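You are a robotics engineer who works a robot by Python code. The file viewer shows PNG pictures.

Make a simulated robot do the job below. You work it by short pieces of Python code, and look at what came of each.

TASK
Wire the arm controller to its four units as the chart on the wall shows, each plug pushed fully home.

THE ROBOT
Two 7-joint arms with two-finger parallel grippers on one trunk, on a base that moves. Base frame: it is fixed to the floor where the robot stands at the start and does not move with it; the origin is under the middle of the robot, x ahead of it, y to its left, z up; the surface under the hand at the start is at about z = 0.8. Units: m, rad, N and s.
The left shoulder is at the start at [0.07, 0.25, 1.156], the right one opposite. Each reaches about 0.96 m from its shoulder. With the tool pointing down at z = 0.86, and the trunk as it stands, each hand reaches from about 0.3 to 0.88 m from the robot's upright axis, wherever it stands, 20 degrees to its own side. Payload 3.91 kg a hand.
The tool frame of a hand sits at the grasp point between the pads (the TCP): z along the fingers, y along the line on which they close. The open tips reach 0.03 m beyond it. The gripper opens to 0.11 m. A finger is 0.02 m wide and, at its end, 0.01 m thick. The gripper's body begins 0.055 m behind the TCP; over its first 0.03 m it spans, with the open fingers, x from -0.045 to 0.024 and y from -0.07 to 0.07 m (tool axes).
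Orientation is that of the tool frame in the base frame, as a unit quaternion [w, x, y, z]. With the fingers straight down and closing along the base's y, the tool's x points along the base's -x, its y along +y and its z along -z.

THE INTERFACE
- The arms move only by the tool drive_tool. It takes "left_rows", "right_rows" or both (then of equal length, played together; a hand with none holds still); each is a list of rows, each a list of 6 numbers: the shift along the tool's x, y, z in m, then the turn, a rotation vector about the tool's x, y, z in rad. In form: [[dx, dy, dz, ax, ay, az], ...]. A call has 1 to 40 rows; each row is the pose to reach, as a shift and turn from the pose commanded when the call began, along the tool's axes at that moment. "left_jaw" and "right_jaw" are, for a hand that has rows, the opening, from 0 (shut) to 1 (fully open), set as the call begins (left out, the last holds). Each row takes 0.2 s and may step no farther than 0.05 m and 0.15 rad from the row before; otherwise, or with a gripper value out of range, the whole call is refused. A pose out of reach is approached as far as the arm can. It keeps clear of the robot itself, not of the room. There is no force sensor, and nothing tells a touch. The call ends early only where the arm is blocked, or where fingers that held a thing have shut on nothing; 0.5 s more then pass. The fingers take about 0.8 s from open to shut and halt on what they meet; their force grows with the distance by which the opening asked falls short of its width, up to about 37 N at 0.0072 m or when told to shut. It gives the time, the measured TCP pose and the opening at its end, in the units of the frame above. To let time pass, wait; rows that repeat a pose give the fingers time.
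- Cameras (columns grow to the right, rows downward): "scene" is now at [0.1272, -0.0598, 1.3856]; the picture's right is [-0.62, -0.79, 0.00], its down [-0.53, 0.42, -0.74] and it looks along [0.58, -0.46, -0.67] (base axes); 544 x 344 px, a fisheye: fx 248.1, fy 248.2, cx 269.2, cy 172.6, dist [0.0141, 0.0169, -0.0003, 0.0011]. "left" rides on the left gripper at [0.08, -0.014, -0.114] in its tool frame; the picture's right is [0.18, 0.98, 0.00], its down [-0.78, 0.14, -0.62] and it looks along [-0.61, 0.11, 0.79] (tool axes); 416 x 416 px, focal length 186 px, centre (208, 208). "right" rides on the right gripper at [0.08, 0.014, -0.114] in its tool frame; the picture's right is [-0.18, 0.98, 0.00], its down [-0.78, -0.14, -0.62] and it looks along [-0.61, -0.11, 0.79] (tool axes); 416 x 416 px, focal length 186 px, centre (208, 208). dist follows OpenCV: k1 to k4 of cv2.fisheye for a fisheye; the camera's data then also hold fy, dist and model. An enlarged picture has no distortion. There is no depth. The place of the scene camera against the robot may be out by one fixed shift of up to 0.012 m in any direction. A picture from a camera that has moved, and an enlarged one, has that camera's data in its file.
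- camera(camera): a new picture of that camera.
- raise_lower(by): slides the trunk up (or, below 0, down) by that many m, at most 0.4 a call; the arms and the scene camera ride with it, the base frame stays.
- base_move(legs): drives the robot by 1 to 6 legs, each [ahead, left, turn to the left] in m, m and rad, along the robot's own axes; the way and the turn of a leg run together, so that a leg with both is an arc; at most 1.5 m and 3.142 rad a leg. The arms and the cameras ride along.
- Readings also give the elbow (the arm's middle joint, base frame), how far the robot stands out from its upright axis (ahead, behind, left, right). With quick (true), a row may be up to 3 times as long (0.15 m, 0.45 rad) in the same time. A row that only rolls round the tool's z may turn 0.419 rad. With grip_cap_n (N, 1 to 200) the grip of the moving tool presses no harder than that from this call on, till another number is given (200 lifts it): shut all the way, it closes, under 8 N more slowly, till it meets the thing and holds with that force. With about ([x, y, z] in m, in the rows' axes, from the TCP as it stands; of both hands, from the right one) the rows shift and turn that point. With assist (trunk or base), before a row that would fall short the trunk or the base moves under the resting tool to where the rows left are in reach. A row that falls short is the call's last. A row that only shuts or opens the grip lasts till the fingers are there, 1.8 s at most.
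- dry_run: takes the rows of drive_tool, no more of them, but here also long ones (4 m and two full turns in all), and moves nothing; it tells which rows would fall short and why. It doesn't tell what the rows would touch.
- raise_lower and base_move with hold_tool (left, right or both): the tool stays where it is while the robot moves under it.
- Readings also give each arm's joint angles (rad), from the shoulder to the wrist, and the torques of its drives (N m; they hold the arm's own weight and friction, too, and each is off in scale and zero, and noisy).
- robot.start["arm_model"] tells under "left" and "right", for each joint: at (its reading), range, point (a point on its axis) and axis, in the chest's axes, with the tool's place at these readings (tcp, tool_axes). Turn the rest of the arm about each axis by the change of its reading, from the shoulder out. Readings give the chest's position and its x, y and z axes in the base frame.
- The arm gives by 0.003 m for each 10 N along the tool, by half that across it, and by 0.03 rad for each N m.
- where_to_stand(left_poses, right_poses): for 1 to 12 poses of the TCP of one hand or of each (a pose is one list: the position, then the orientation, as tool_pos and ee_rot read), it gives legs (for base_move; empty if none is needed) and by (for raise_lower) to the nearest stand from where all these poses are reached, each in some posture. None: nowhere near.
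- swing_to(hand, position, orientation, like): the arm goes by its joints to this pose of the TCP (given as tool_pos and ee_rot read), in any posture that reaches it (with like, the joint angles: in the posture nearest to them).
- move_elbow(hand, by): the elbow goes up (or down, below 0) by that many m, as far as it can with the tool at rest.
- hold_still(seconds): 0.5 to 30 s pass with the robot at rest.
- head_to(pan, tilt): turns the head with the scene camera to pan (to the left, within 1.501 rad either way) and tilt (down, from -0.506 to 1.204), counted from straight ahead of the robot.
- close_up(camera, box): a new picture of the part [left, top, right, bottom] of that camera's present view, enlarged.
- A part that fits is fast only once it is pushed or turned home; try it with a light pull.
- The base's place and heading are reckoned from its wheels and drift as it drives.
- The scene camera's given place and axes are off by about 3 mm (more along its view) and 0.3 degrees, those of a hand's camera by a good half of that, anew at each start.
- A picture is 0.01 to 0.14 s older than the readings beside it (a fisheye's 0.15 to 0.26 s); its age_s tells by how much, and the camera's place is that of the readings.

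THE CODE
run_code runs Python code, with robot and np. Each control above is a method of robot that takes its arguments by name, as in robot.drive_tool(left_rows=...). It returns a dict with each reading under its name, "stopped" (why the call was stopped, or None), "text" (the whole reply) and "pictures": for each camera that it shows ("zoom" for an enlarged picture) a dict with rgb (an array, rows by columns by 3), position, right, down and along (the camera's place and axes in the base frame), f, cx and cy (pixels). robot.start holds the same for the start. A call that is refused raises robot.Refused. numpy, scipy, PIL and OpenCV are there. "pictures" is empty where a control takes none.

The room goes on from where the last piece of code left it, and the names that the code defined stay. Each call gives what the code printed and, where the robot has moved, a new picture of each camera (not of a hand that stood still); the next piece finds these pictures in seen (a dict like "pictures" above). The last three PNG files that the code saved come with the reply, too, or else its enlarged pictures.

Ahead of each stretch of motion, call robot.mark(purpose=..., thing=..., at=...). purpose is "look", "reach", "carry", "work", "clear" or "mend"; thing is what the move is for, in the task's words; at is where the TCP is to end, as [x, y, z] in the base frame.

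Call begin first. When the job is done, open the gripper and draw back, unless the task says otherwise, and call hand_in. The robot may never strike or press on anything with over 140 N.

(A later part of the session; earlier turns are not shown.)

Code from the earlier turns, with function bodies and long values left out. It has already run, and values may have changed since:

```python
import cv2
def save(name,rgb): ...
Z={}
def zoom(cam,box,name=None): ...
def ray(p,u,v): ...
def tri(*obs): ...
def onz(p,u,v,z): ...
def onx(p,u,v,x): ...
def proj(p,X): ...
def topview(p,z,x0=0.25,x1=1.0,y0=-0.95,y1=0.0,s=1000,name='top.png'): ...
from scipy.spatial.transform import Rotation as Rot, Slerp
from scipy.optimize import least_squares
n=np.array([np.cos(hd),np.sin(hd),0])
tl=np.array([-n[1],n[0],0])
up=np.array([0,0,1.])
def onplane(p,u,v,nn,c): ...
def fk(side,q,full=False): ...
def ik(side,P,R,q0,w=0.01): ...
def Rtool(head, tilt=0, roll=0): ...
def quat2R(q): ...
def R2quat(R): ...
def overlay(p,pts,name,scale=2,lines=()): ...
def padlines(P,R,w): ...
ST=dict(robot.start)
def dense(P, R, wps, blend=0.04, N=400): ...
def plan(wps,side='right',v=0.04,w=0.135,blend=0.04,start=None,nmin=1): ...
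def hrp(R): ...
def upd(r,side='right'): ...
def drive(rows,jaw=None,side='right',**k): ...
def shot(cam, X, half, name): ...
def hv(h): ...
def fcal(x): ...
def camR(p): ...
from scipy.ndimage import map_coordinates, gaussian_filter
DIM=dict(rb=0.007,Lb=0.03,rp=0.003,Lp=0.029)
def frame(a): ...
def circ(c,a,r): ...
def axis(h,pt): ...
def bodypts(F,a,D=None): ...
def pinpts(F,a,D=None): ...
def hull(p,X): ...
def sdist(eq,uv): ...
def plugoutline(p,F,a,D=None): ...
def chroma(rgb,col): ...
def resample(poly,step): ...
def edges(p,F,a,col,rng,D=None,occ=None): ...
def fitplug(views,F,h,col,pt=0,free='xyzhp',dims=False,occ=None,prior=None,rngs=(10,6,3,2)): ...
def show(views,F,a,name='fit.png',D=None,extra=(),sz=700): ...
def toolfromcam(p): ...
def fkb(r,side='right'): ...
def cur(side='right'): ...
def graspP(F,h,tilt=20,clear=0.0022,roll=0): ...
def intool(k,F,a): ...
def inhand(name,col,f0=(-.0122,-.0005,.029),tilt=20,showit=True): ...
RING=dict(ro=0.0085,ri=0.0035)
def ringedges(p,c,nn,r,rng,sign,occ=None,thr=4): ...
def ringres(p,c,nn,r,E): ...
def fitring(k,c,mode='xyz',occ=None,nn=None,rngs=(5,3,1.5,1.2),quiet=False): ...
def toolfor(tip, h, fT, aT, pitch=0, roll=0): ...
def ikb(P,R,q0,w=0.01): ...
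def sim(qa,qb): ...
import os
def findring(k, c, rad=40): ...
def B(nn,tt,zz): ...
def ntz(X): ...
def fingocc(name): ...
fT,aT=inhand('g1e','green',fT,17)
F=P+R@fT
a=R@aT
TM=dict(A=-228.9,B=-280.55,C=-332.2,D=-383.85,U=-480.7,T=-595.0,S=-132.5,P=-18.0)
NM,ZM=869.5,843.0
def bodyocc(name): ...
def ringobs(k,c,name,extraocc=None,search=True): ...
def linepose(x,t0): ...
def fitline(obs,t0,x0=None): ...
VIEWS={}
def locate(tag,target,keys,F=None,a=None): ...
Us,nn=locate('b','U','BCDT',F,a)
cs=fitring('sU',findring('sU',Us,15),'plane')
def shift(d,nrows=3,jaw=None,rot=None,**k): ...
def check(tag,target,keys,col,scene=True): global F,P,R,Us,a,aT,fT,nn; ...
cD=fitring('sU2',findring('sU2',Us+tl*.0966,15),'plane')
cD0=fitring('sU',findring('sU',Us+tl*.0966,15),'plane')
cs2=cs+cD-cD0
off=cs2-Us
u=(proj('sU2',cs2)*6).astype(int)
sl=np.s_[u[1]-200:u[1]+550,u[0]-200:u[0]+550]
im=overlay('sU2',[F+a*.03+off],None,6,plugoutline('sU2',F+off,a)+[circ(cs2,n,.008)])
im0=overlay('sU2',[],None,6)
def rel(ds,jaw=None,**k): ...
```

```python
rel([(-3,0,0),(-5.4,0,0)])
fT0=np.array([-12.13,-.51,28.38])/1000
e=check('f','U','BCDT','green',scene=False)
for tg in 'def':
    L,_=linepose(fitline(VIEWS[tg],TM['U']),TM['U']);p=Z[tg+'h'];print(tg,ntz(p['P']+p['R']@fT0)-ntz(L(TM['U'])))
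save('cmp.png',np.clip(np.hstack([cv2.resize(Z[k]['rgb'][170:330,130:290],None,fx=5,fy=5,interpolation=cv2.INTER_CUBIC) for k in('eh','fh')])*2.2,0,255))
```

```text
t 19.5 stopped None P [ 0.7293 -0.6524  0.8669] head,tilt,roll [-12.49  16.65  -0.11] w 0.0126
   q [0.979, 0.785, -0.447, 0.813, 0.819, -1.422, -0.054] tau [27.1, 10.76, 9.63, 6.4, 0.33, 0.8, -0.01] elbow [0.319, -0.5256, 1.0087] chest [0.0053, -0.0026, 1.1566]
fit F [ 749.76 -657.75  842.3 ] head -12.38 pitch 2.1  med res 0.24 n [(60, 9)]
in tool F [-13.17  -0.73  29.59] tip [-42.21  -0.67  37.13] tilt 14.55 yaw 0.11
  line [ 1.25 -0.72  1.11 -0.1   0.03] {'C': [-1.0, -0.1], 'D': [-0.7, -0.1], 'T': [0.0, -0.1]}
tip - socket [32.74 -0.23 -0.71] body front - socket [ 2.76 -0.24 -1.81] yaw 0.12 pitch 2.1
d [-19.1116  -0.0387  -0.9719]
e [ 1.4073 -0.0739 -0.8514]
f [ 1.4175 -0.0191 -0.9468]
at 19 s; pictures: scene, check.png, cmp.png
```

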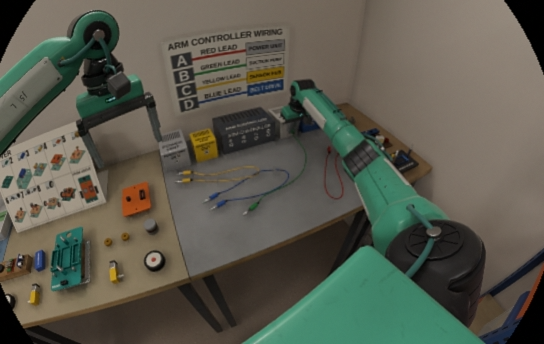

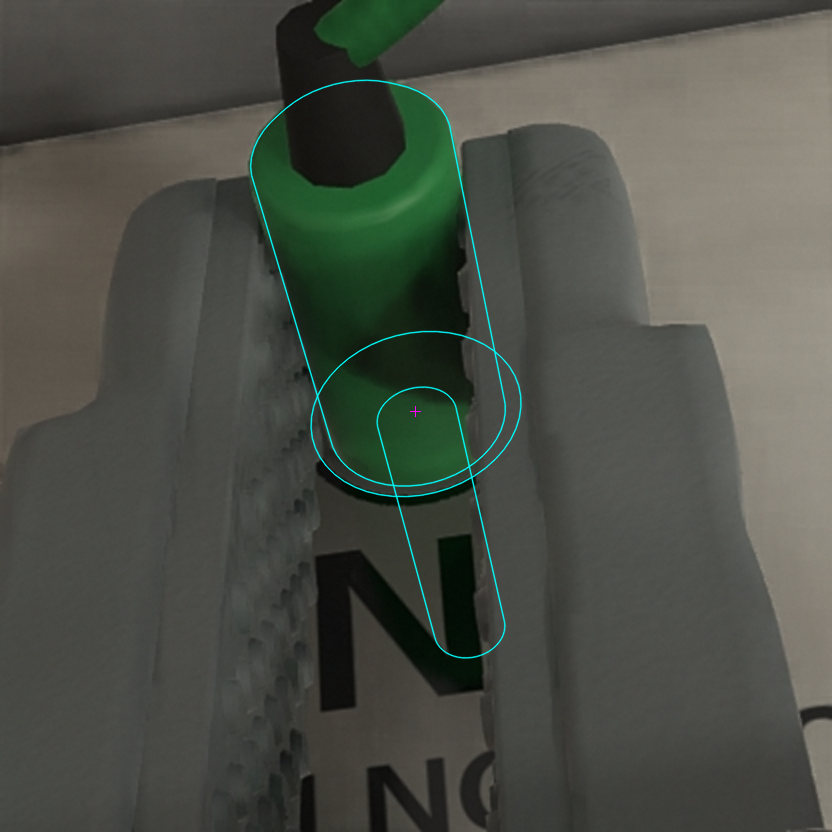

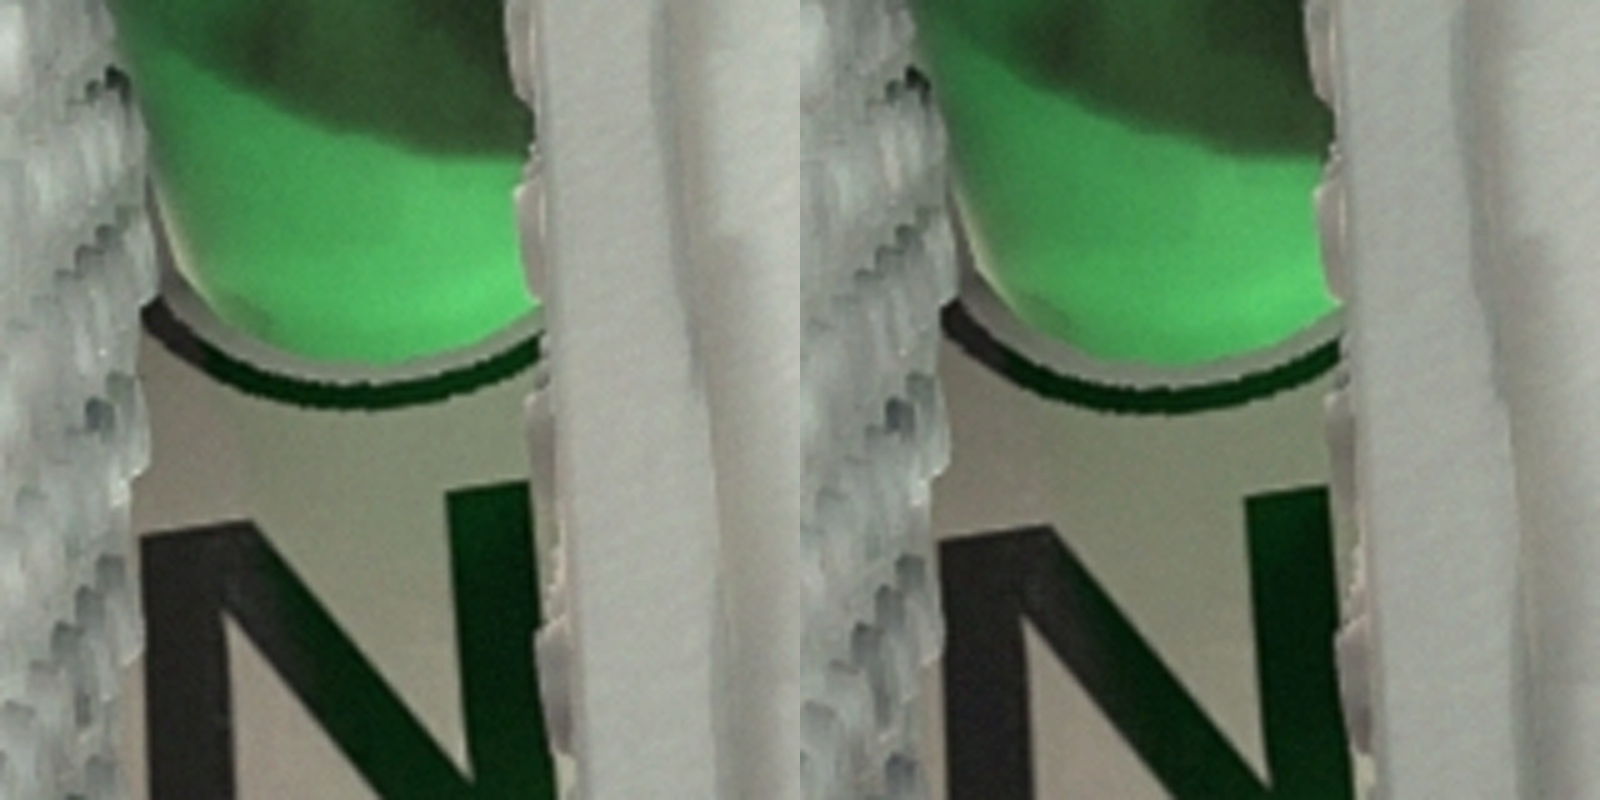

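```python
rel([(-2.5,0,0)])
def seat(tag,target,keys):
    P,R=cur();Us,nn=locate(tag,target,keys,P+R@fT0,R@aT0)
    d=ntz(P+R@fT0)-ntz(Us);print('grip point - socket',d.round(2))
    shot('right',P+R@fT0,35,tag+'h');os.remove(tag+'h.png');return d
aT0=np.array([-np.cos(np.radians(16.7)),0,np.sin(np.radians(16.7))])
seat('g','U','BCDT')
def cmp(*tags): save('cmp.png',np.clip(np.hstack([cv2.resize(Z[k+'h']['rgb'][10:310,70:330],None,fx=2.5,fy=2.5,interpolation=cv2.INTER_CUBIC) for k in tags])*1.8,0,255))
cmp('e','g')
```

```text
t 19.9 stopped None P [ 0.7304 -0.653   0.8651] head,tilt,roll [-12.45  17.23  -0.1 ] w 0.0126
   q [0.967, 0.792, -0.442, 0.834, 0.822, -1.417, -0.045] tau [24.28, 10.73, 8.8, 5.75, 0.49, -1.02, 0.08] elbow [0.3174, -0.5292, 1.0084] chest [0.0069, -0.0024, 1.1557]
  line [ 2.29 -0.77 -0.29  0.06  0.  ] {'T': [0.7, -0.9]}
grip point - socket [ 1.8  -0.32 -1.14]
at 20 s; pictures: scene, cmp.png
```

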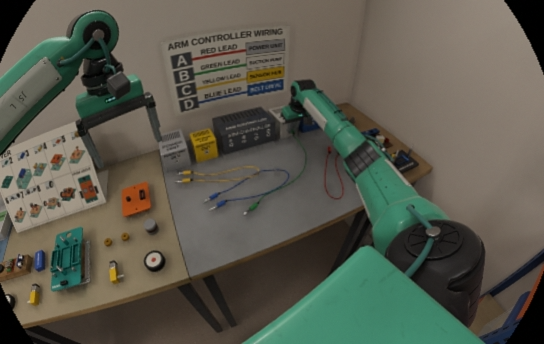

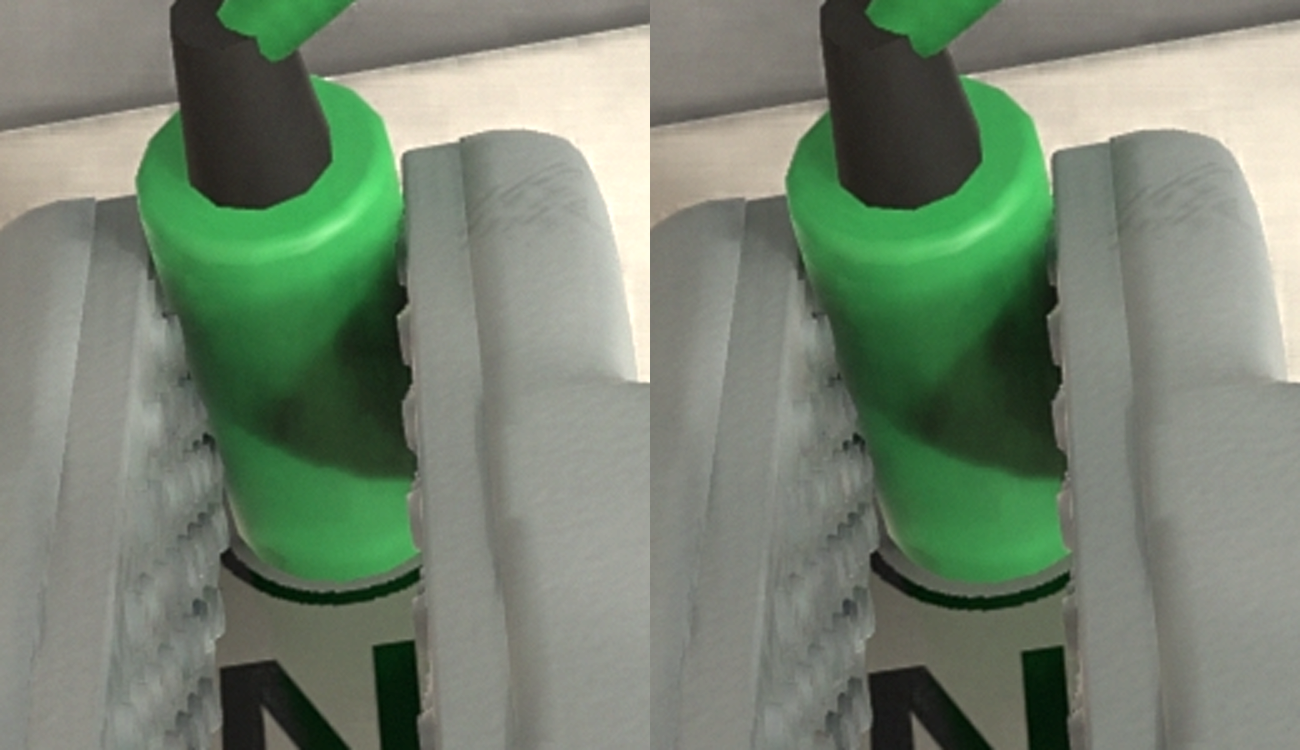

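```python
shot('scene',[0.60,-0.38,0.812],50,'sc');overlay('sc',[],'sc.png')
shot('left',[0.58,-0.34,0.812],75,'lc');overlay('lc',[],'lc.png')
shot('scene',[0.62,-0.45,0.812],110,'wide');os.remove('wide.png');topview('wide',0.808)
```

```text
at 20 s; pictures: sc.png, lc.png, top.png
```

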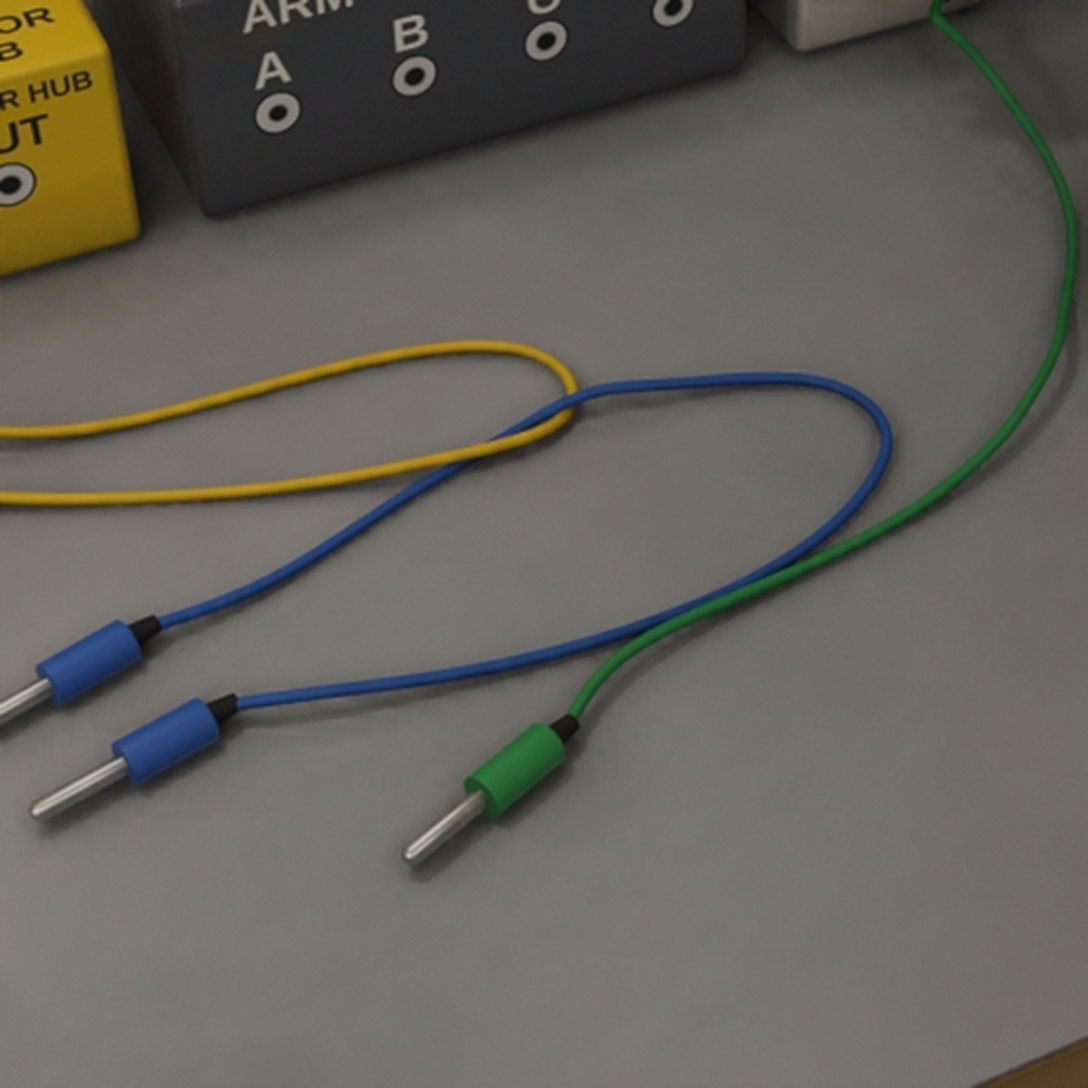

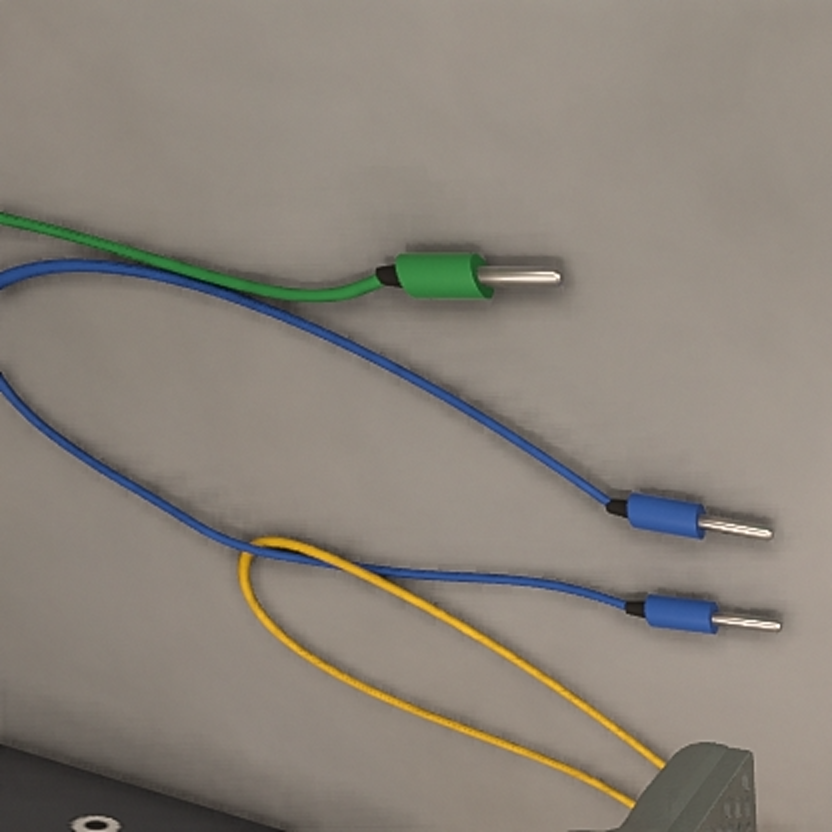

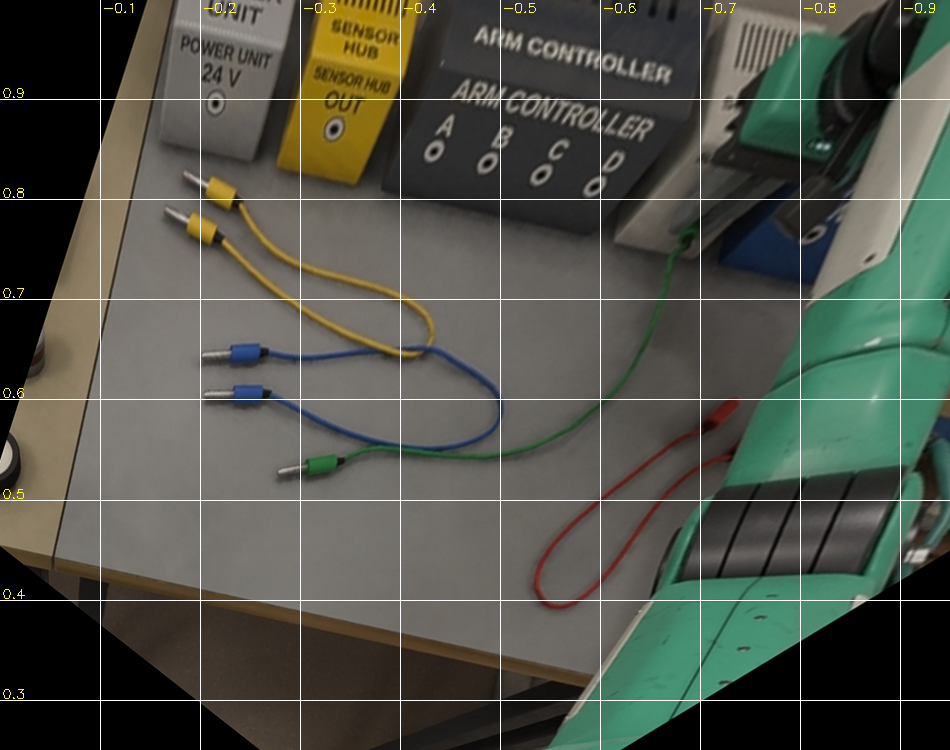

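```python
DG=dict(DIM)
Fn=np.array([0.6003,-0.232,0.8113]);Ff=np.array([0.639,-0.229,0.8113])
shot('left',(Fn+Ff)/2,35,'lb')
Fn,hn,_,D=fitplug(['lb'],Fn,93,'blue',free='xyh',dims=True)
Ff,hf,_,D=fitplug(['lb'],Ff,93,'blue',free='xyh',dims=True)
show(['lb'],Fn,hv(hn),D=D,extra=plugoutline('lb',Ff,hv(hf),D))
G,RG=graspP(Fn,hn)
P,R=cur()
def leave(G,RG,hpre=0.035,via=None):
    P,R=cur()
    w=[(P-R[:,2]*0.055-n*0.02,R)]+(via or [])+[(G+up*(hpre+0.04)+(P-G)*[.12,.12,0],(Rot.from_matrix(RG)*Rot.from_rotvec(0.1*Rot.from_matrix(RG.T@R).as_rotvec())).as_matrix()),(G+up*hpre,RG)]
    return w
wps=leave(G,RG);rows=plan(wps,blend=0.04);print(len(rows))
print(robot.dry_run(right_rows=rows)['text'])
Pe,Re=toolfor(B(NM+38,TM['T'],ZM),-12.5,fT0,aT0)
print(robot.dry_run(right_rows=plan(wps+[(G,RG),(G+up*.07,RG),(Pe-n*.12+up*.03,Re),(Pe-n*.05,Re),(Pe,Re)],v=0.06,w=0.2,blend=0.01))['text'])
```

```text
fit F [ 600.71 -231.95  811.3 ] head 90.83 pitch 0.0 [ 6.81 27.97  3.15 28.3 ] med res 0.01 n [(89, 36)]
fit F [ 640.49 -229.2   811.3 ] head 93.34 pitch 0.0 [ 6.75 28.03  3.13 29.45] med res 0.0 n [(82, 39)]
17
every row is in reach
right hand would fall short: row 25 (row 25: joint 4 at its end (1 is at the shoulder); short by 0.005 m and 0.0 rad; the last pose is in reach with the trunk moved by -0.05 m; with assist the robot looks for a place from which the rows are in reach)
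at 20 s; pictures: scene, lb.png, fit.png
```

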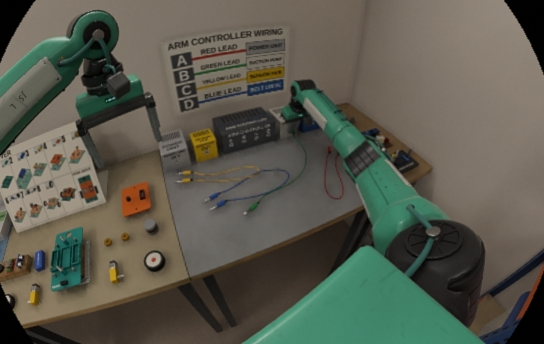

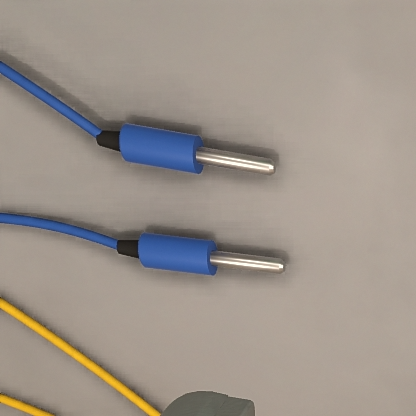

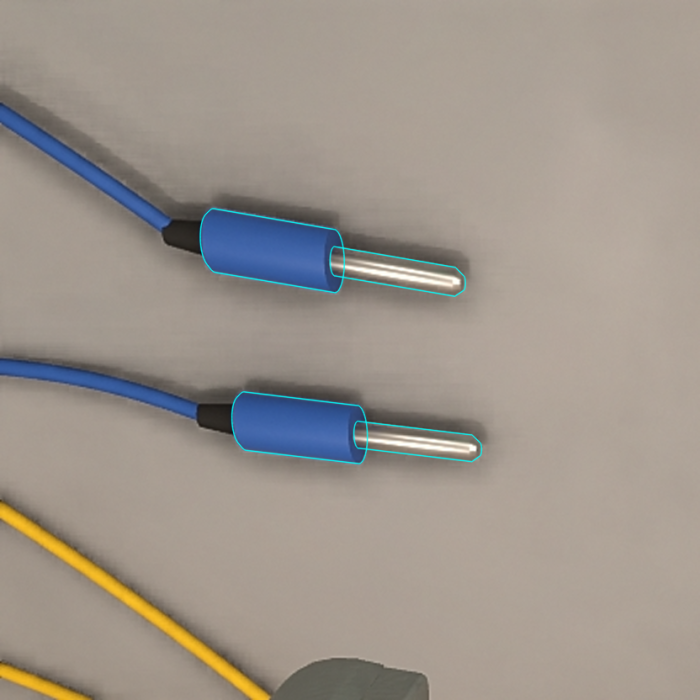

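```python
def inh(tilt):
    G,R=graspP(np.zeros(3),0,tilt);return R.T@(-G),R.T@hv(0)
for tilt in (22,26):
    Pe,Re=toolfor(B(NM+40,TM['T'],ZM),-12.5,*inh(tilt))
    print(tilt,robot.dry_run(right_rows=plan(wps+[(G,RG),(G+up*.07,RG),(Pe-n*.12+up*.03,Re),(Pe-n*.05,Re),(Pe,Re)],v=0.06,w=0.2,blend=0.01))['text'],ikb(Pe,Re,ST['right_joint angles']))
DY=dict(DG,rp=0.0026)
DIM.update(DY)
Yn,hyn,_,D=fitplug(['lP'],onz('lP',256,52,.8113),61,'yellow',free='xyh',dims=True)
Yf,hyf,_,D=fitplug(['lP'],onz('lP',219,104,.8113),61,'yellow',free='xyh',dims=True)
DIM.update(DG)
print(ntz(Yn),ntz(Yf))
for Fy,hy,tilt,sk in[(Yn,hyn,15,'C'),(Yf,hyf,0,'S'),(Yf,hyf,10,'S'),(np.array([.6,-.6,.811]),-50,20,'P')]:
    Gy,Ry=graspP(Fy,hy,tilt);Pe,Re=toolfor(B(NM+38,TM[sk],ZM),-12.5,*inh(tilt))
    print(sk,tilt,robot.dry_run(right_rows=plan(leave(Gy,Ry)+[(Gy,Ry),(Gy+up*.05-n*.05,Ry),(Pe-n*.06,Re),(Pe,Re)],v=0.06,w=0.2,blend=0.001))['text'],ikb(Gy,Ry,ST['right_joint angles'])[0],ikb(Pe,Re,ST['right_joint angles'])[0])
```

```text
22 every row is in reach (array([ 1.1663,  0.7889, -0.427 ,  0.3484,  0.839 , -1.2057, -0.4139]), np.float64(0.00022721342893670466))
26 every row is in reach (array([ 1.0443,  0.8346, -0.3798,  0.5199,  0.8833, -1.1838, -0.3554]), np.float64(8.657772792067107e-05))
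fit F [ 769.97 -188.62  811.3 ] head 61.71 pitch 0.0 [ 6.76 26.54  1.03 28.31] med res 0.02 n [(73, 56)]
fit F [ 804.81 -207.41  811.3 ] head 61.64 pitch 0.0 [ 6.7  28.4   0.97 28.36] med res 0.02 n [(65, 54)]
[792.514  -18.8845 811.3   ] [830.5782 -29.7489 811.3   ]
C 15 every row is in reach [ 0.9833  0.361  -0.7305  1.0836  0.9604 -1.5573 -0.6574] [ 0.9768  0.6305 -0.5149  0.9603  0.7375 -1.5177  0.2023]
S 0 every row is in reach [ 1.161   0.189  -0.7947  0.6704  0.7898 -1.6328 -0.7826] [ 1.2299  0.2336 -0.6287  0.5154  0.6689 -1.6442  0.2993]
S 10 every row is in reach [ 1.0905  0.2717 -0.7348  0.818   0.8886 -1.5644 -0.7746] [ 1.0925  0.3272 -0.6207  0.8483  0.6365 -1.6043  0.4163]
P 20 every row is in reach [ 0.3716  0.837  -0.1019  1.5815  0.5813 -1.6644  0.8962] [ 1.0709  0.1855 -0.6717  0.9068  0.4872 -1.4926  0.5913]
at 20 s; pictures: scene
```

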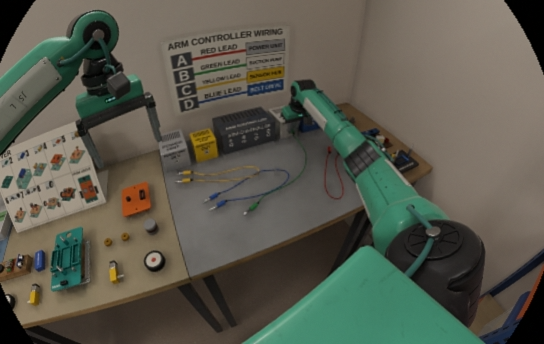

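```python
rel([(3,0,0)])
def release(thing,jaw=0.28):
    P,R=cur();Pc=P-R[:,2]*0.045-n*0.012
    robot.mark(purpose='clear',thing=thing,at=Pc.tolist())
    drive([[0]*6]*2+plan([(Pc,R)],v=0.03),jaw=jaw)
def reach(F,h,tilt,thing,hpre=0.03,jaw=None,roll=0,blend=0.04):
    G,RG=graspP(F,h,tilt,roll=roll);P,R=cur()
    robot.mark(purpose='reach',thing=thing,at=G.tolist())
    w=[(G+up*(hpre+0.045)+(P-G)*[.12,.12,0],(Rot.from_matrix(RG)*Rot.from_rotvec(0.1*Rot.from_matrix(RG.T@R).as_rotvec())).as_matrix()),(G+up*hpre,RG)]
    rows=plan(w,blend=blend);t=robot.dry_run(right_rows=rows)['text'];assert 'every row' in t,t
    drive(rows,jaw)
release('green plug in the suction pump')
shot('scene',B(NM,TM['U'],ZM),16,'doneU')
reach(Fn,hn,28,'blue lead, first plug')
def look(tag,F,h,col,**k):
    shot('right',F,40,tag)
    F,h,pt,_=fitplug([tag],F,h,col,free='xyh',occ={tag:fingocc(tag)},rngs=(20,12,6),**k)
    F,h,pt,_=fitplug([tag],F,h,col,free='xyzh',occ={tag:fingocc(tag)},rngs=(6,3,2),**k)
    show([tag],F,axis(h,pt),tag+'.png');return F,h
Fp,hp=look('b1a',Fn,hn,'blue')
```

```text
t 20.3 stopped None P [ 0.73   -0.6523  0.8658] head,tilt,roll [-12.51  16.74  -0.07] w 0.0126
   q [0.981, 0.784, -0.447, 0.81, 0.819, -1.419, -0.056] tau [26.64, 10.73, 9.21, 6.1, 0.19, 0.51, 0.1] elbow [0.3187, -0.5256, 1.0091] chest [0.005, -0.0022, 1.1552]
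t 22.2 stopped None P [ 0.7046 -0.6465  0.9091] head,tilt,roll [-12.42  16.76  -0.17] w 0.0302
   q [0.934, 0.859, -0.408, 0.998, 0.852, -1.532, 0.016] tau [25.33, 11.78, 9.72, 5.32, 0.23, 0.18, 0.02] elbow [0.2958, -0.5461, 1.0147] chest [0.0052, -0.0023, 1.1552]
t 25.8 stopped None P [ 0.6016 -0.2547  0.8649] head,tilt,roll [90.72 28.12 -0.29] w 0.0302
   q [0.686, 0.703, -0.553, 1.658, 1.356, -1.642, -0.997] tau [23.11, 8.72, 12.23, 4.93, 0.68, 0.08, -0.04] elbow [0.2812, -0.5006, 0.9257] chest [0.0043, -0.0018, 1.1549]
fit F [ 601.85 -233.94  811.3 ] head 90.79 pitch 0.0  med res 0.43 n [(188, 75)]
fit F [ 602.03 -231.67  809.62] head 90.75 pitch 0.0  med res 0.18 n [(185, 74)]
at 26 s; pictures: scene, right, doneU.png, b1a.png
```

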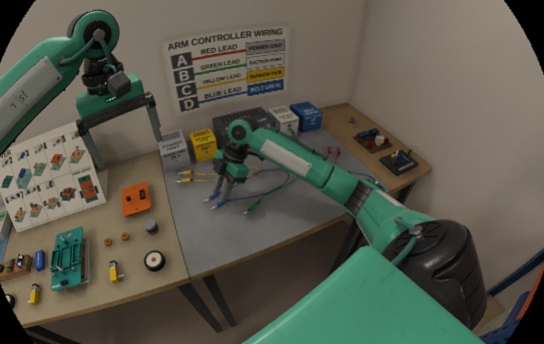

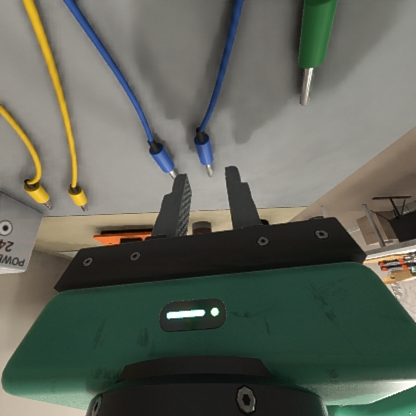

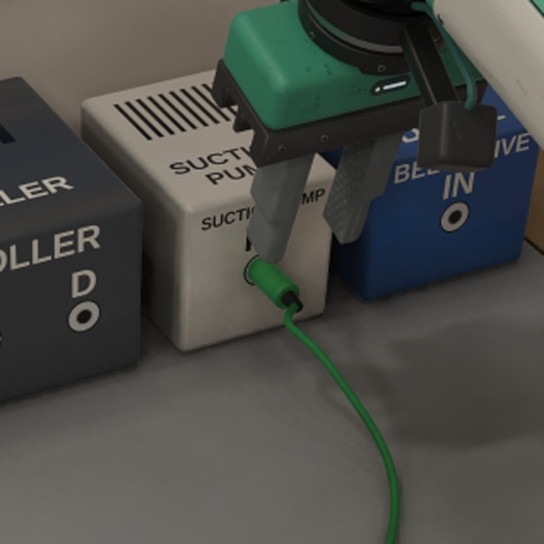

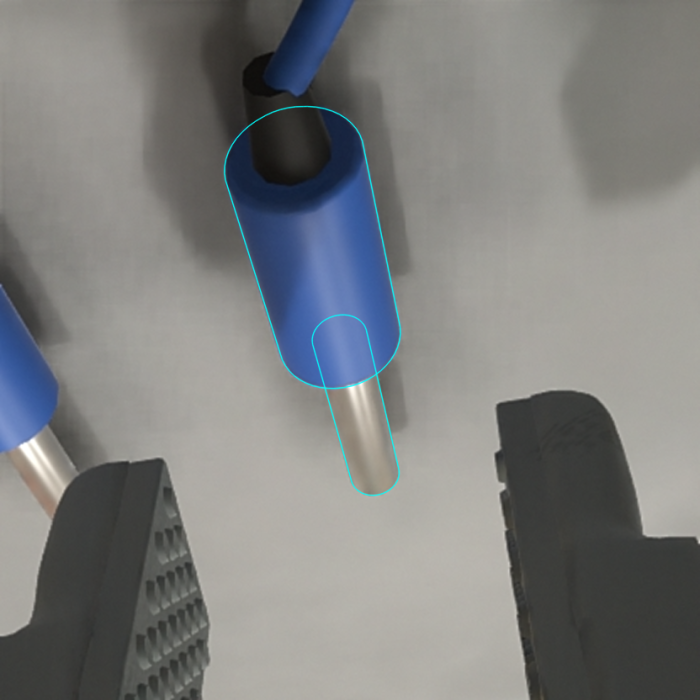

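```python
def grasp(tag,F,h,tilt,col,clear=0.0018,roll=0):
    global fT,aT
    G,RG=graspP(F,h,tilt,clear,roll)
    drive(plan([(G,RG)],v=0.02))
    drive([[0]*6],jaw=0)
    fT,aT=inhand(tag,col,RG.T@(F-G),tilt)
grasp('b1c',Fp,hp,28,'blue')
```

```text
t 27.0 stopped None P [ 0.6012 -0.2574  0.8313] head,tilt,roll [90.72 27.76  0.17] w 0.0302
   q [0.649, 0.698, -0.569, 1.621, 1.332, -1.6, -1.04] tau [22.69, 8.91, 11.95, 5.51, 0.54, 0.08, 0.12] elbow [0.2731, -0.497, 0.9164] chest [0.0044, -0.0018, 1.1549]
t 27.6 stopped None P [ 0.6013 -0.2576  0.8318] head,tilt,roll [90.72 27.82  0.21] w 0.0128
   q [0.649, 0.698, -0.567, 1.621, 1.333, -1.6, -1.04] tau [21.76, 8.69, 11.62, 5.41, 0.54, 0.1, 0.06] elbow [0.2731, -0.497, 0.9164] chest [0.0044, -0.0018, 1.1549]
fit F [ 601.52 -232.1   809.08] head 90.23 pitch 0.05  med res 0.18 n [(50, 32)]
in tool F [-11.96  -0.61  32.  ] tip [-38.5   -0.87  45.98] tilt 27.77 yaw -0.48
at 28 s; pictures: scene, right, b1c.png
```

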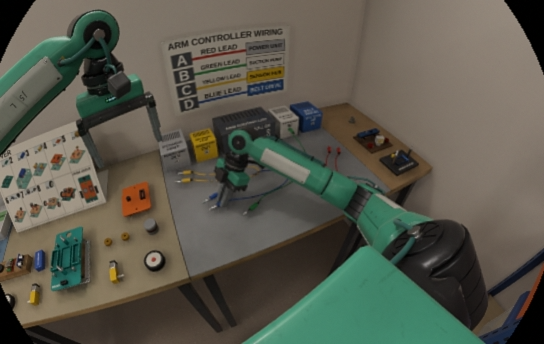

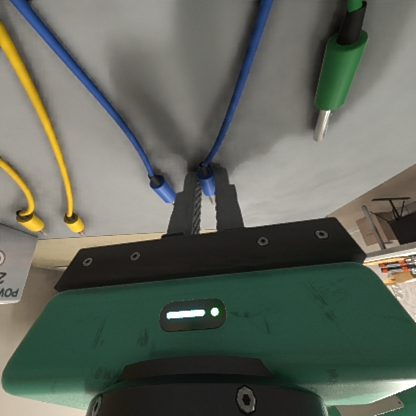

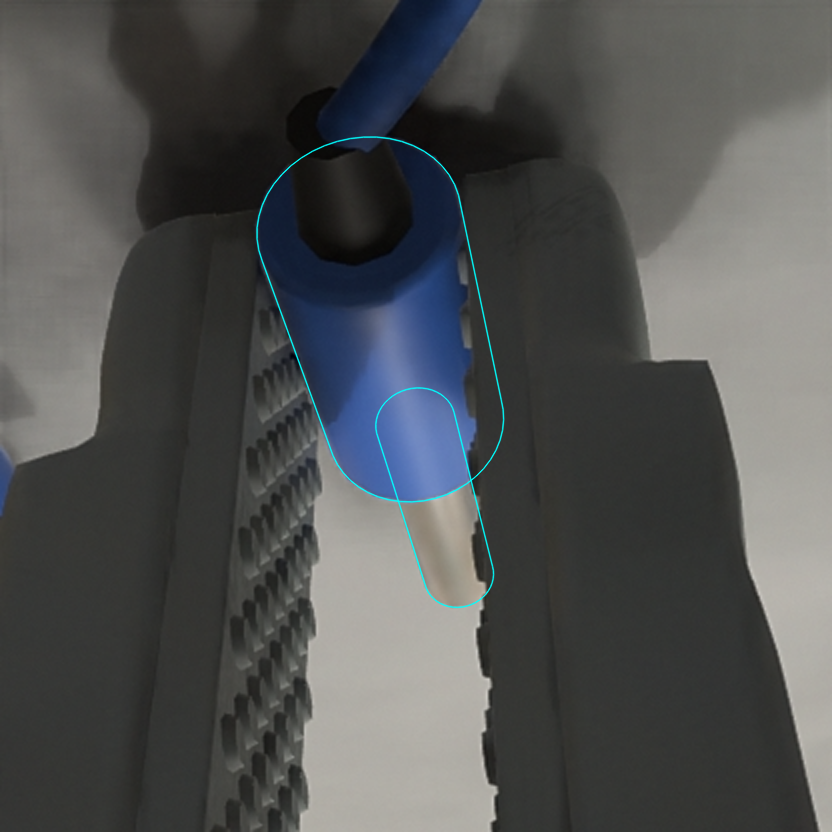

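```python
BIAS=np.array([1.4,0,-0.9])  # what a flush, centred plug reads in my fit
def carry(target,thing,vias,stand=14,blend=0.07):
    P,R=cur()
    Pe,Re=toolfor(B(NM+1+BIAS[0]-stand+(30-DIM['Lp']*1000),TM[target]-0.6,ZM+BIAS[2]),-12.47,fT,aT)
    robot.mark(purpose='carry',thing=thing,at=Pe.tolist())
    tilt=hrp(Re)[1]
    rows=plan([(np.array(p),Rtool(h,tilt)) for p,h in vias(P,Pe)]+[(Pe,Re)],blend=blend)
    t=robot.dry_run(right_rows=rows)['text'];assert 'every row' in t,t
    drive(rows)
carry('T','blue lead, first plug, to the belt drive',lambda P,Pe:[(P+[-0.01,-0.02,0.085],88),([0.53,-0.50,0.93],35),(Pe-n*0.075+up*0.03,-10)])
e=check('h','T','CD','blue')
```

```text
t 31.6 stopped None P [ 0.6549 -0.7553  0.863 ] head,tilt,roll [-11.71  27.74   0.02] w 0.0128
   q [0.7, 0.986, -0.244, 0.949, 0.988, -1.227, -0.195] tau [19.57, 17.93, 10.12, 5.14, 0.29, 0.48, 0.08] elbow [0.2307, -0.5797, 0.9982] chest [0.0055, -0.0028, 1.1563]
fit F [ 679.86 -760.76  840.28] head -11.67 pitch -0.05  med res 0.22 n [(31, 21)]
in tool F [-12.11  -0.47  32.08] tip [-38.65  -0.46  46.08] tilt 27.81 yaw 0.03
  line [0. 0. 0. 0. 0.] {}
tip - socket [-12.14  -1.64  -2.75] body front - socket [-42.14  -2.02  -2.72] yaw 0.73 pitch -0.05
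at 32 s; pictures: scene, right, check.png
```

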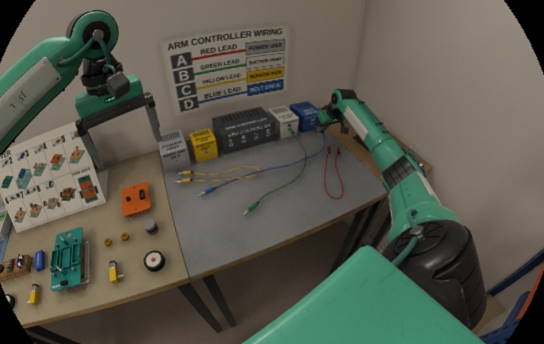

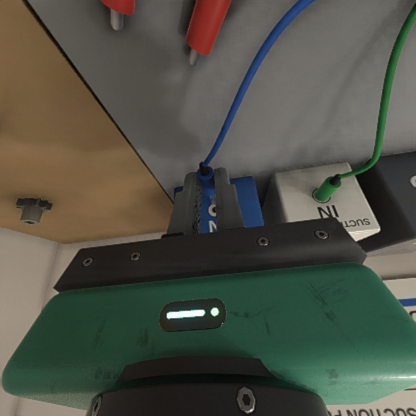

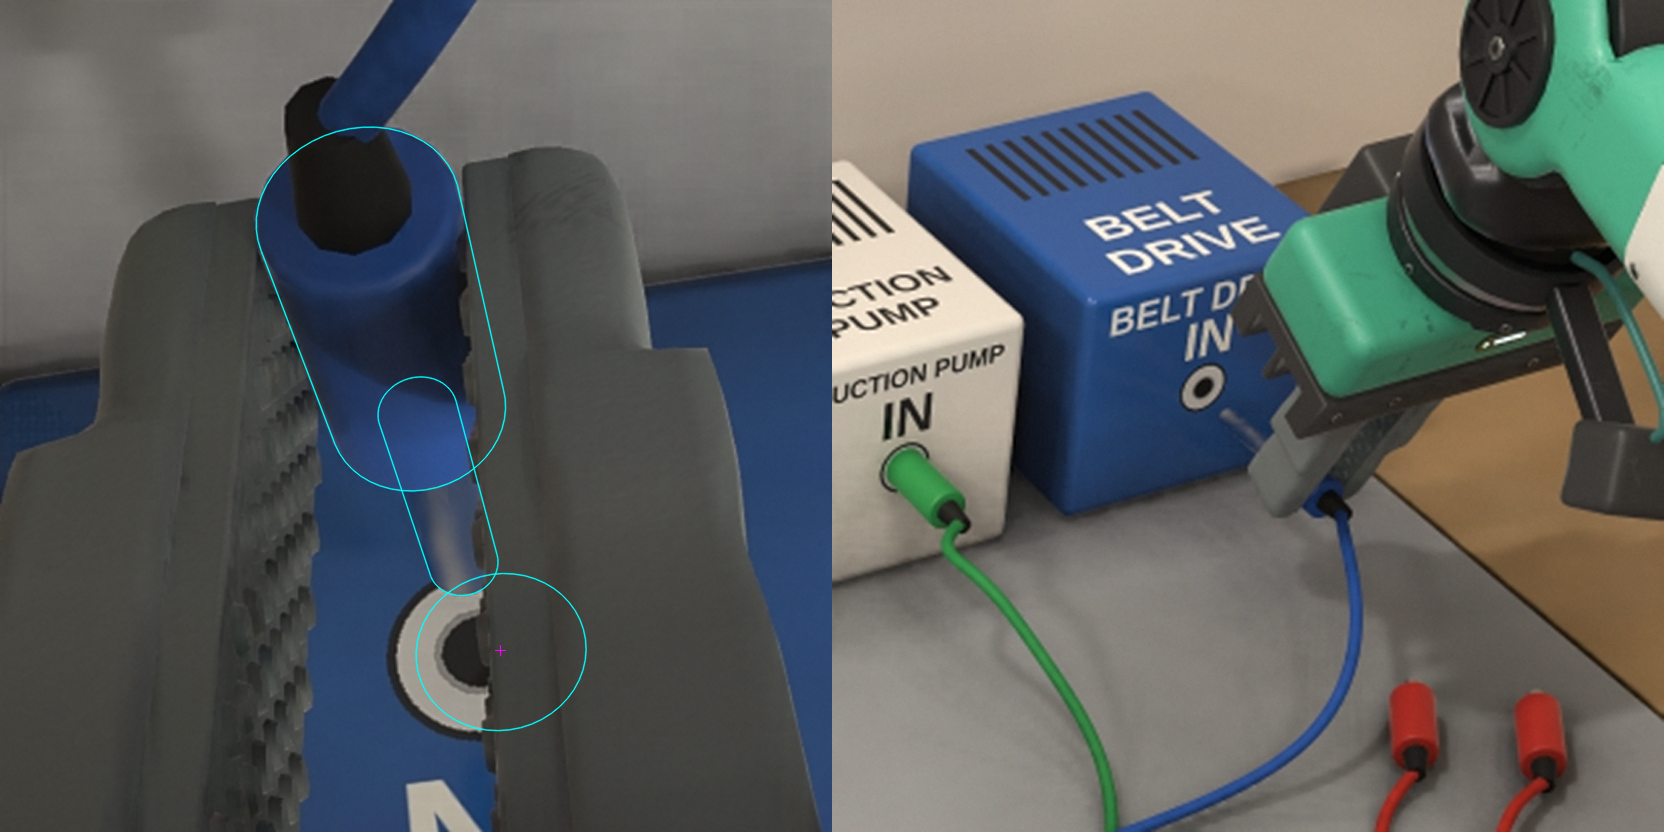

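```python
PLUGGED={'U'}
def findring(k,c,rad=40,occ=()):
    p=Z[k];Y=gaussian_filter(p['rgb'].astype(float).mean(2),.8);c0=proj(p,c)
    U,V=np.meshgrid(np.arange(-rad,rad+1.)+c0[0],np.arange(-rad,rad+1.)+c0[1]);sc=0
    yy,xx=np.mgrid[:Y.shape[0],:Y.shape[1]];M=np.ones(Y.shape)
    for e in occ: M*=(sdist(e,np.c_[xx.ravel()+.5,yy.ravel()+.5])>2).reshape(Y.shape)
    g=lambda I,o:map_coordinates(I,[V+o[1]-.5,U+o[0]-.5],order=1,mode='nearest')
    cs=[proj(p,circ(c,n,r))[:-1]-c0 for r in(.0026,.0055,.0074,.0085)]
    for o in zip(*cs): sc=sc+(g(Y,o[2])-g(Y,o[3]))*g(M,o[2])*g(M,o[3])+.5*(g(Y,o[1])-g(Y,o[0]))*g(M,o[0])*g(M,o[1])
    i=np.unravel_index(sc.argmax(),sc.shape);return onplane(p,U[i],V[i],n,c@n)
def ringobs(k,c,name,extraocc=None,search=True):
    shot('right',c,35,name);os.remove(name+'.png')
    occ=fingocc(name)+bodyocc(name)+(extraocc(name) if extraocc else [])
    uv=proj(name,circ(c,n,.008));vis=np.all([sdist(e,uv)>3 for e in occ],0)&(uv>5).all(1)&(uv<411).all(1)
    if vis.mean()<0.15: return None
    c=findring(name,c,22,occ)
    if k in PLUGGED: occ=occ+[hull(name,bodypts(c,n,dict(DG,rb=0.0066)))[1]]
    uv=proj(name,circ(c,n,.008));vis=np.all([sdist(e,uv)>3 for e in occ],0)&(uv>5).all(1)&(uv<411).all(1)
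    x=np.array([c@tl,c[2]])*1000;nn=c@n*1000
    for rng in (2,1.5,1.2):
        E=ringedges(name,B(nn,*x),n,RING['ro'],rng,1,occ,thr=7)
        if len(E)<20: return None
        s=least_squares(lambda y:np.r_[ringres(name,B(nn,*y),n,RING['ro'],E),(y-x)*.01],x,loss='soft_l1',f_scale=.3);x=s.x
    if len(E)<0.6*vis.mean()*len(resample(uv[:-1],1.5)[0]): return None
    return dict(k=k,name=name,E=E[abs(s.fun[:-2])<.7],c=B(nn,*x),vis=vis.mean())
def locate(tag,target,keys,F=None,a=None):
    eo=(lambda nm:[hull(nm,bodypts(F,a))[1],hull(nm,pinpts(F,a))[1]]) if F is not None else None
    obs=[o for o in (ringobs(k,B(NM+1,TM[k]-.7,ZM),tag+k,eo) for k in set(keys+target)) if o]
    x=fitline(obs,TM[target]);L,nn=linepose(x,TM[target]);VIEWS[tag]=obs
    print('  line',x.round(2),{o['k']:((proj(o['name'],o['c'])-proj(o['name'],L(TM[o['k']]))).round(1).tolist(),len(o['E'])) for o in obs})
    return L(TM[target]),nn
def scenecheck(tag='sx'):
    shot('scene',Us,22,tag);os.remove(tag+'.png')
    cs=fitring(tag,findring(tag,Us,15),'plane',rngs=(1.5,1.2),quiet=True);off=cs-Us-B(*BIAS)
    u=(proj(tag,cs)*6).astype(int);sl=np.s_[u[1]-200:u[1]+550,u[0]-250:u[0]+500]
    im=overlay(tag,[],None,6,plugoutline(tag,F+off,a)+[circ(cs,n,.008)]);im0=overlay(tag,[],None,6)
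    save('fit.png',np.clip(np.hstack([im[sl],im0[sl]]).astype(float)*1.7,0,255))
e=check('h','T','UD','blue',scene=False)
scenecheck()
```

```text
fit F [ 660.82 -755.04  850.04] head -14.12 pitch -18.67  med res 0.19 n [(18, 0)]
in tool F [ 0.87  1.27 14.21] tip [-19.79   0.06  35.94] tilt 46.45 yaw -2.3
  line [ 0.53 -1.87 -0.31 -0.02  0.04] {'U': ([-0.1, 0.1], 118), 'T': ([-0.1, 0.0], 66), 'D': ([-0.1, -0.0], 64)}
tip - socket [-34.09   0.49  -2.26] body front - socket [-62.5    1.35   7.35] yaw -1.61 pitch -18.34
at 32 s; pictures: check.png, fit.png
```

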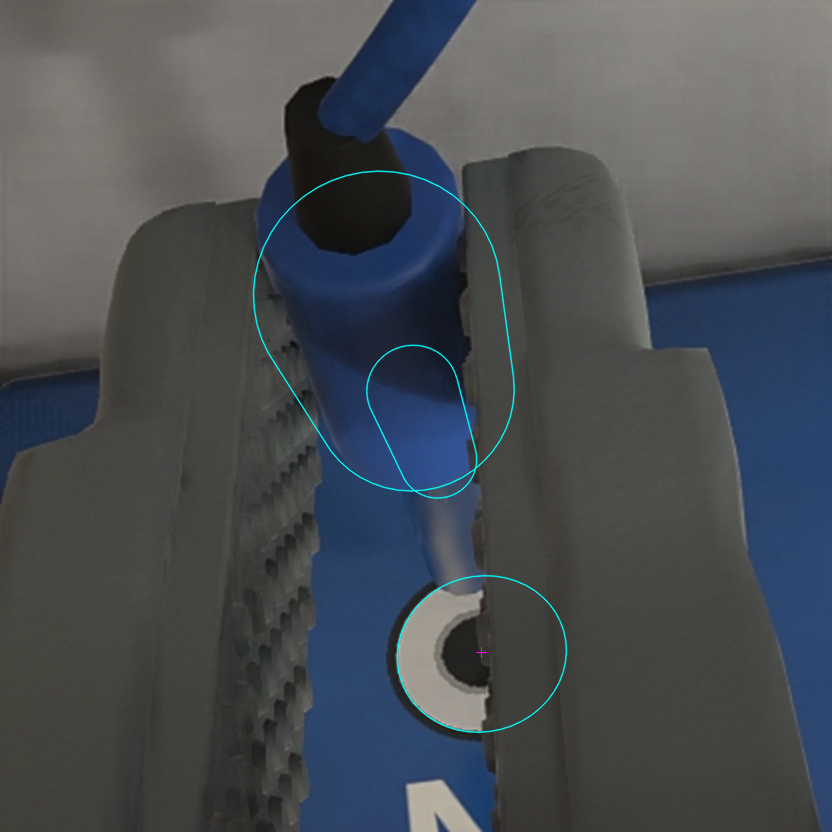

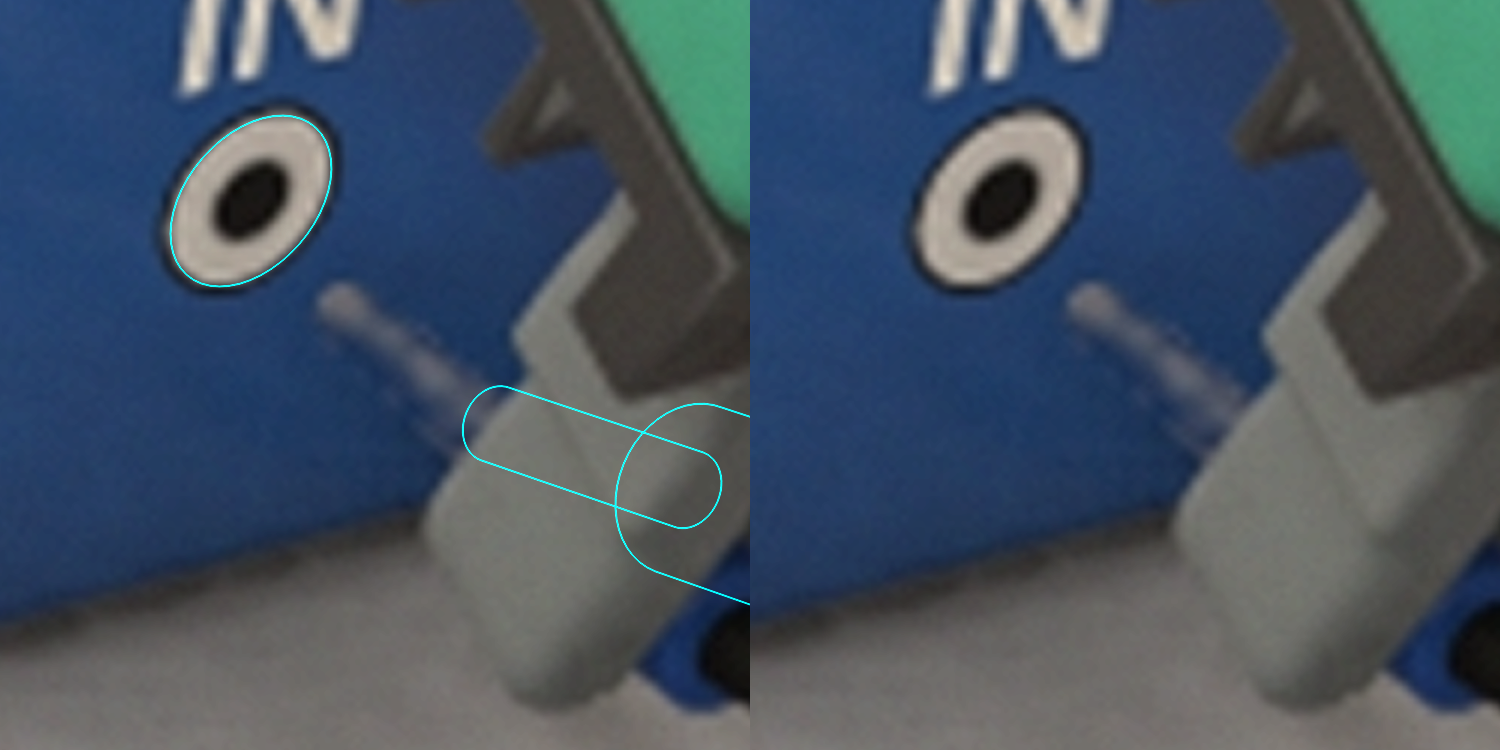

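```python
def inhand(name,col,f0,tilt,showit=True,rngs=(8,5,3,2),wp=0.5):
    P,R=cur();f0=np.array([f0[0],-.00048,f0[2]]);F=P+R@f0;a0=np.array([-np.cos(np.radians(tilt)),0.002,np.sin(np.radians(tilt))]);a=R@a0
    shot('right',P+R@np.array([-.012,-.0005,.030]),35,name)
    def pr(F,a):
        f=R.T@(F-P);b=R.T@a;g=(f-b*.017-f0+a0*.017)*1000
        return np.repeat([(f[1]*1000+.48)*2,np.degrees(b[1]-.002)*1,g[0]*wp,g[2]*wp],3)
    F,h,pt,_=fitplug([name],F,np.degrees(np.arctan2(a[1],a[0])),col,pt=np.degrees(np.arcsin(a[2])),occ={name:fingocc(name)},rngs=rngs,prior=pr)
    if showit: show([name],F,axis(h,pt),name+'.png',sz=832)
    return intool(name,F,axis(h,pt))
fT=np.array([-12.0,-.47,32.03])/1000;aT=np.array([-np.cos(np.radians(27.8)),0,np.sin(np.radians(27.8))])
e=check('h','T','UD','blue',scene=False)
scenecheck()
```

```text
fit F [ 679.84 -760.74  840.31] head -11.67 pitch -0.07  med res 0.13 n [(28, 25)]
in tool F [-12.11  -0.46  32.04] tip [-38.63  -0.45  46.05] tilt 27.83 yaw 0.02
  line [ 0.53 -1.87 -0.31 -0.02  0.04] {'U': ([-0.1, 0.1], 118), 'T': ([-0.1, 0.0], 64), 'D': ([-0.1, -0.0], 64)}
tip - socket [-12.7    0.25  -2.42] body front - socket [-42.7   -0.13  -2.39] yaw 0.75 pitch -0.07
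at 32 s; pictures: check.png, fit.png
```

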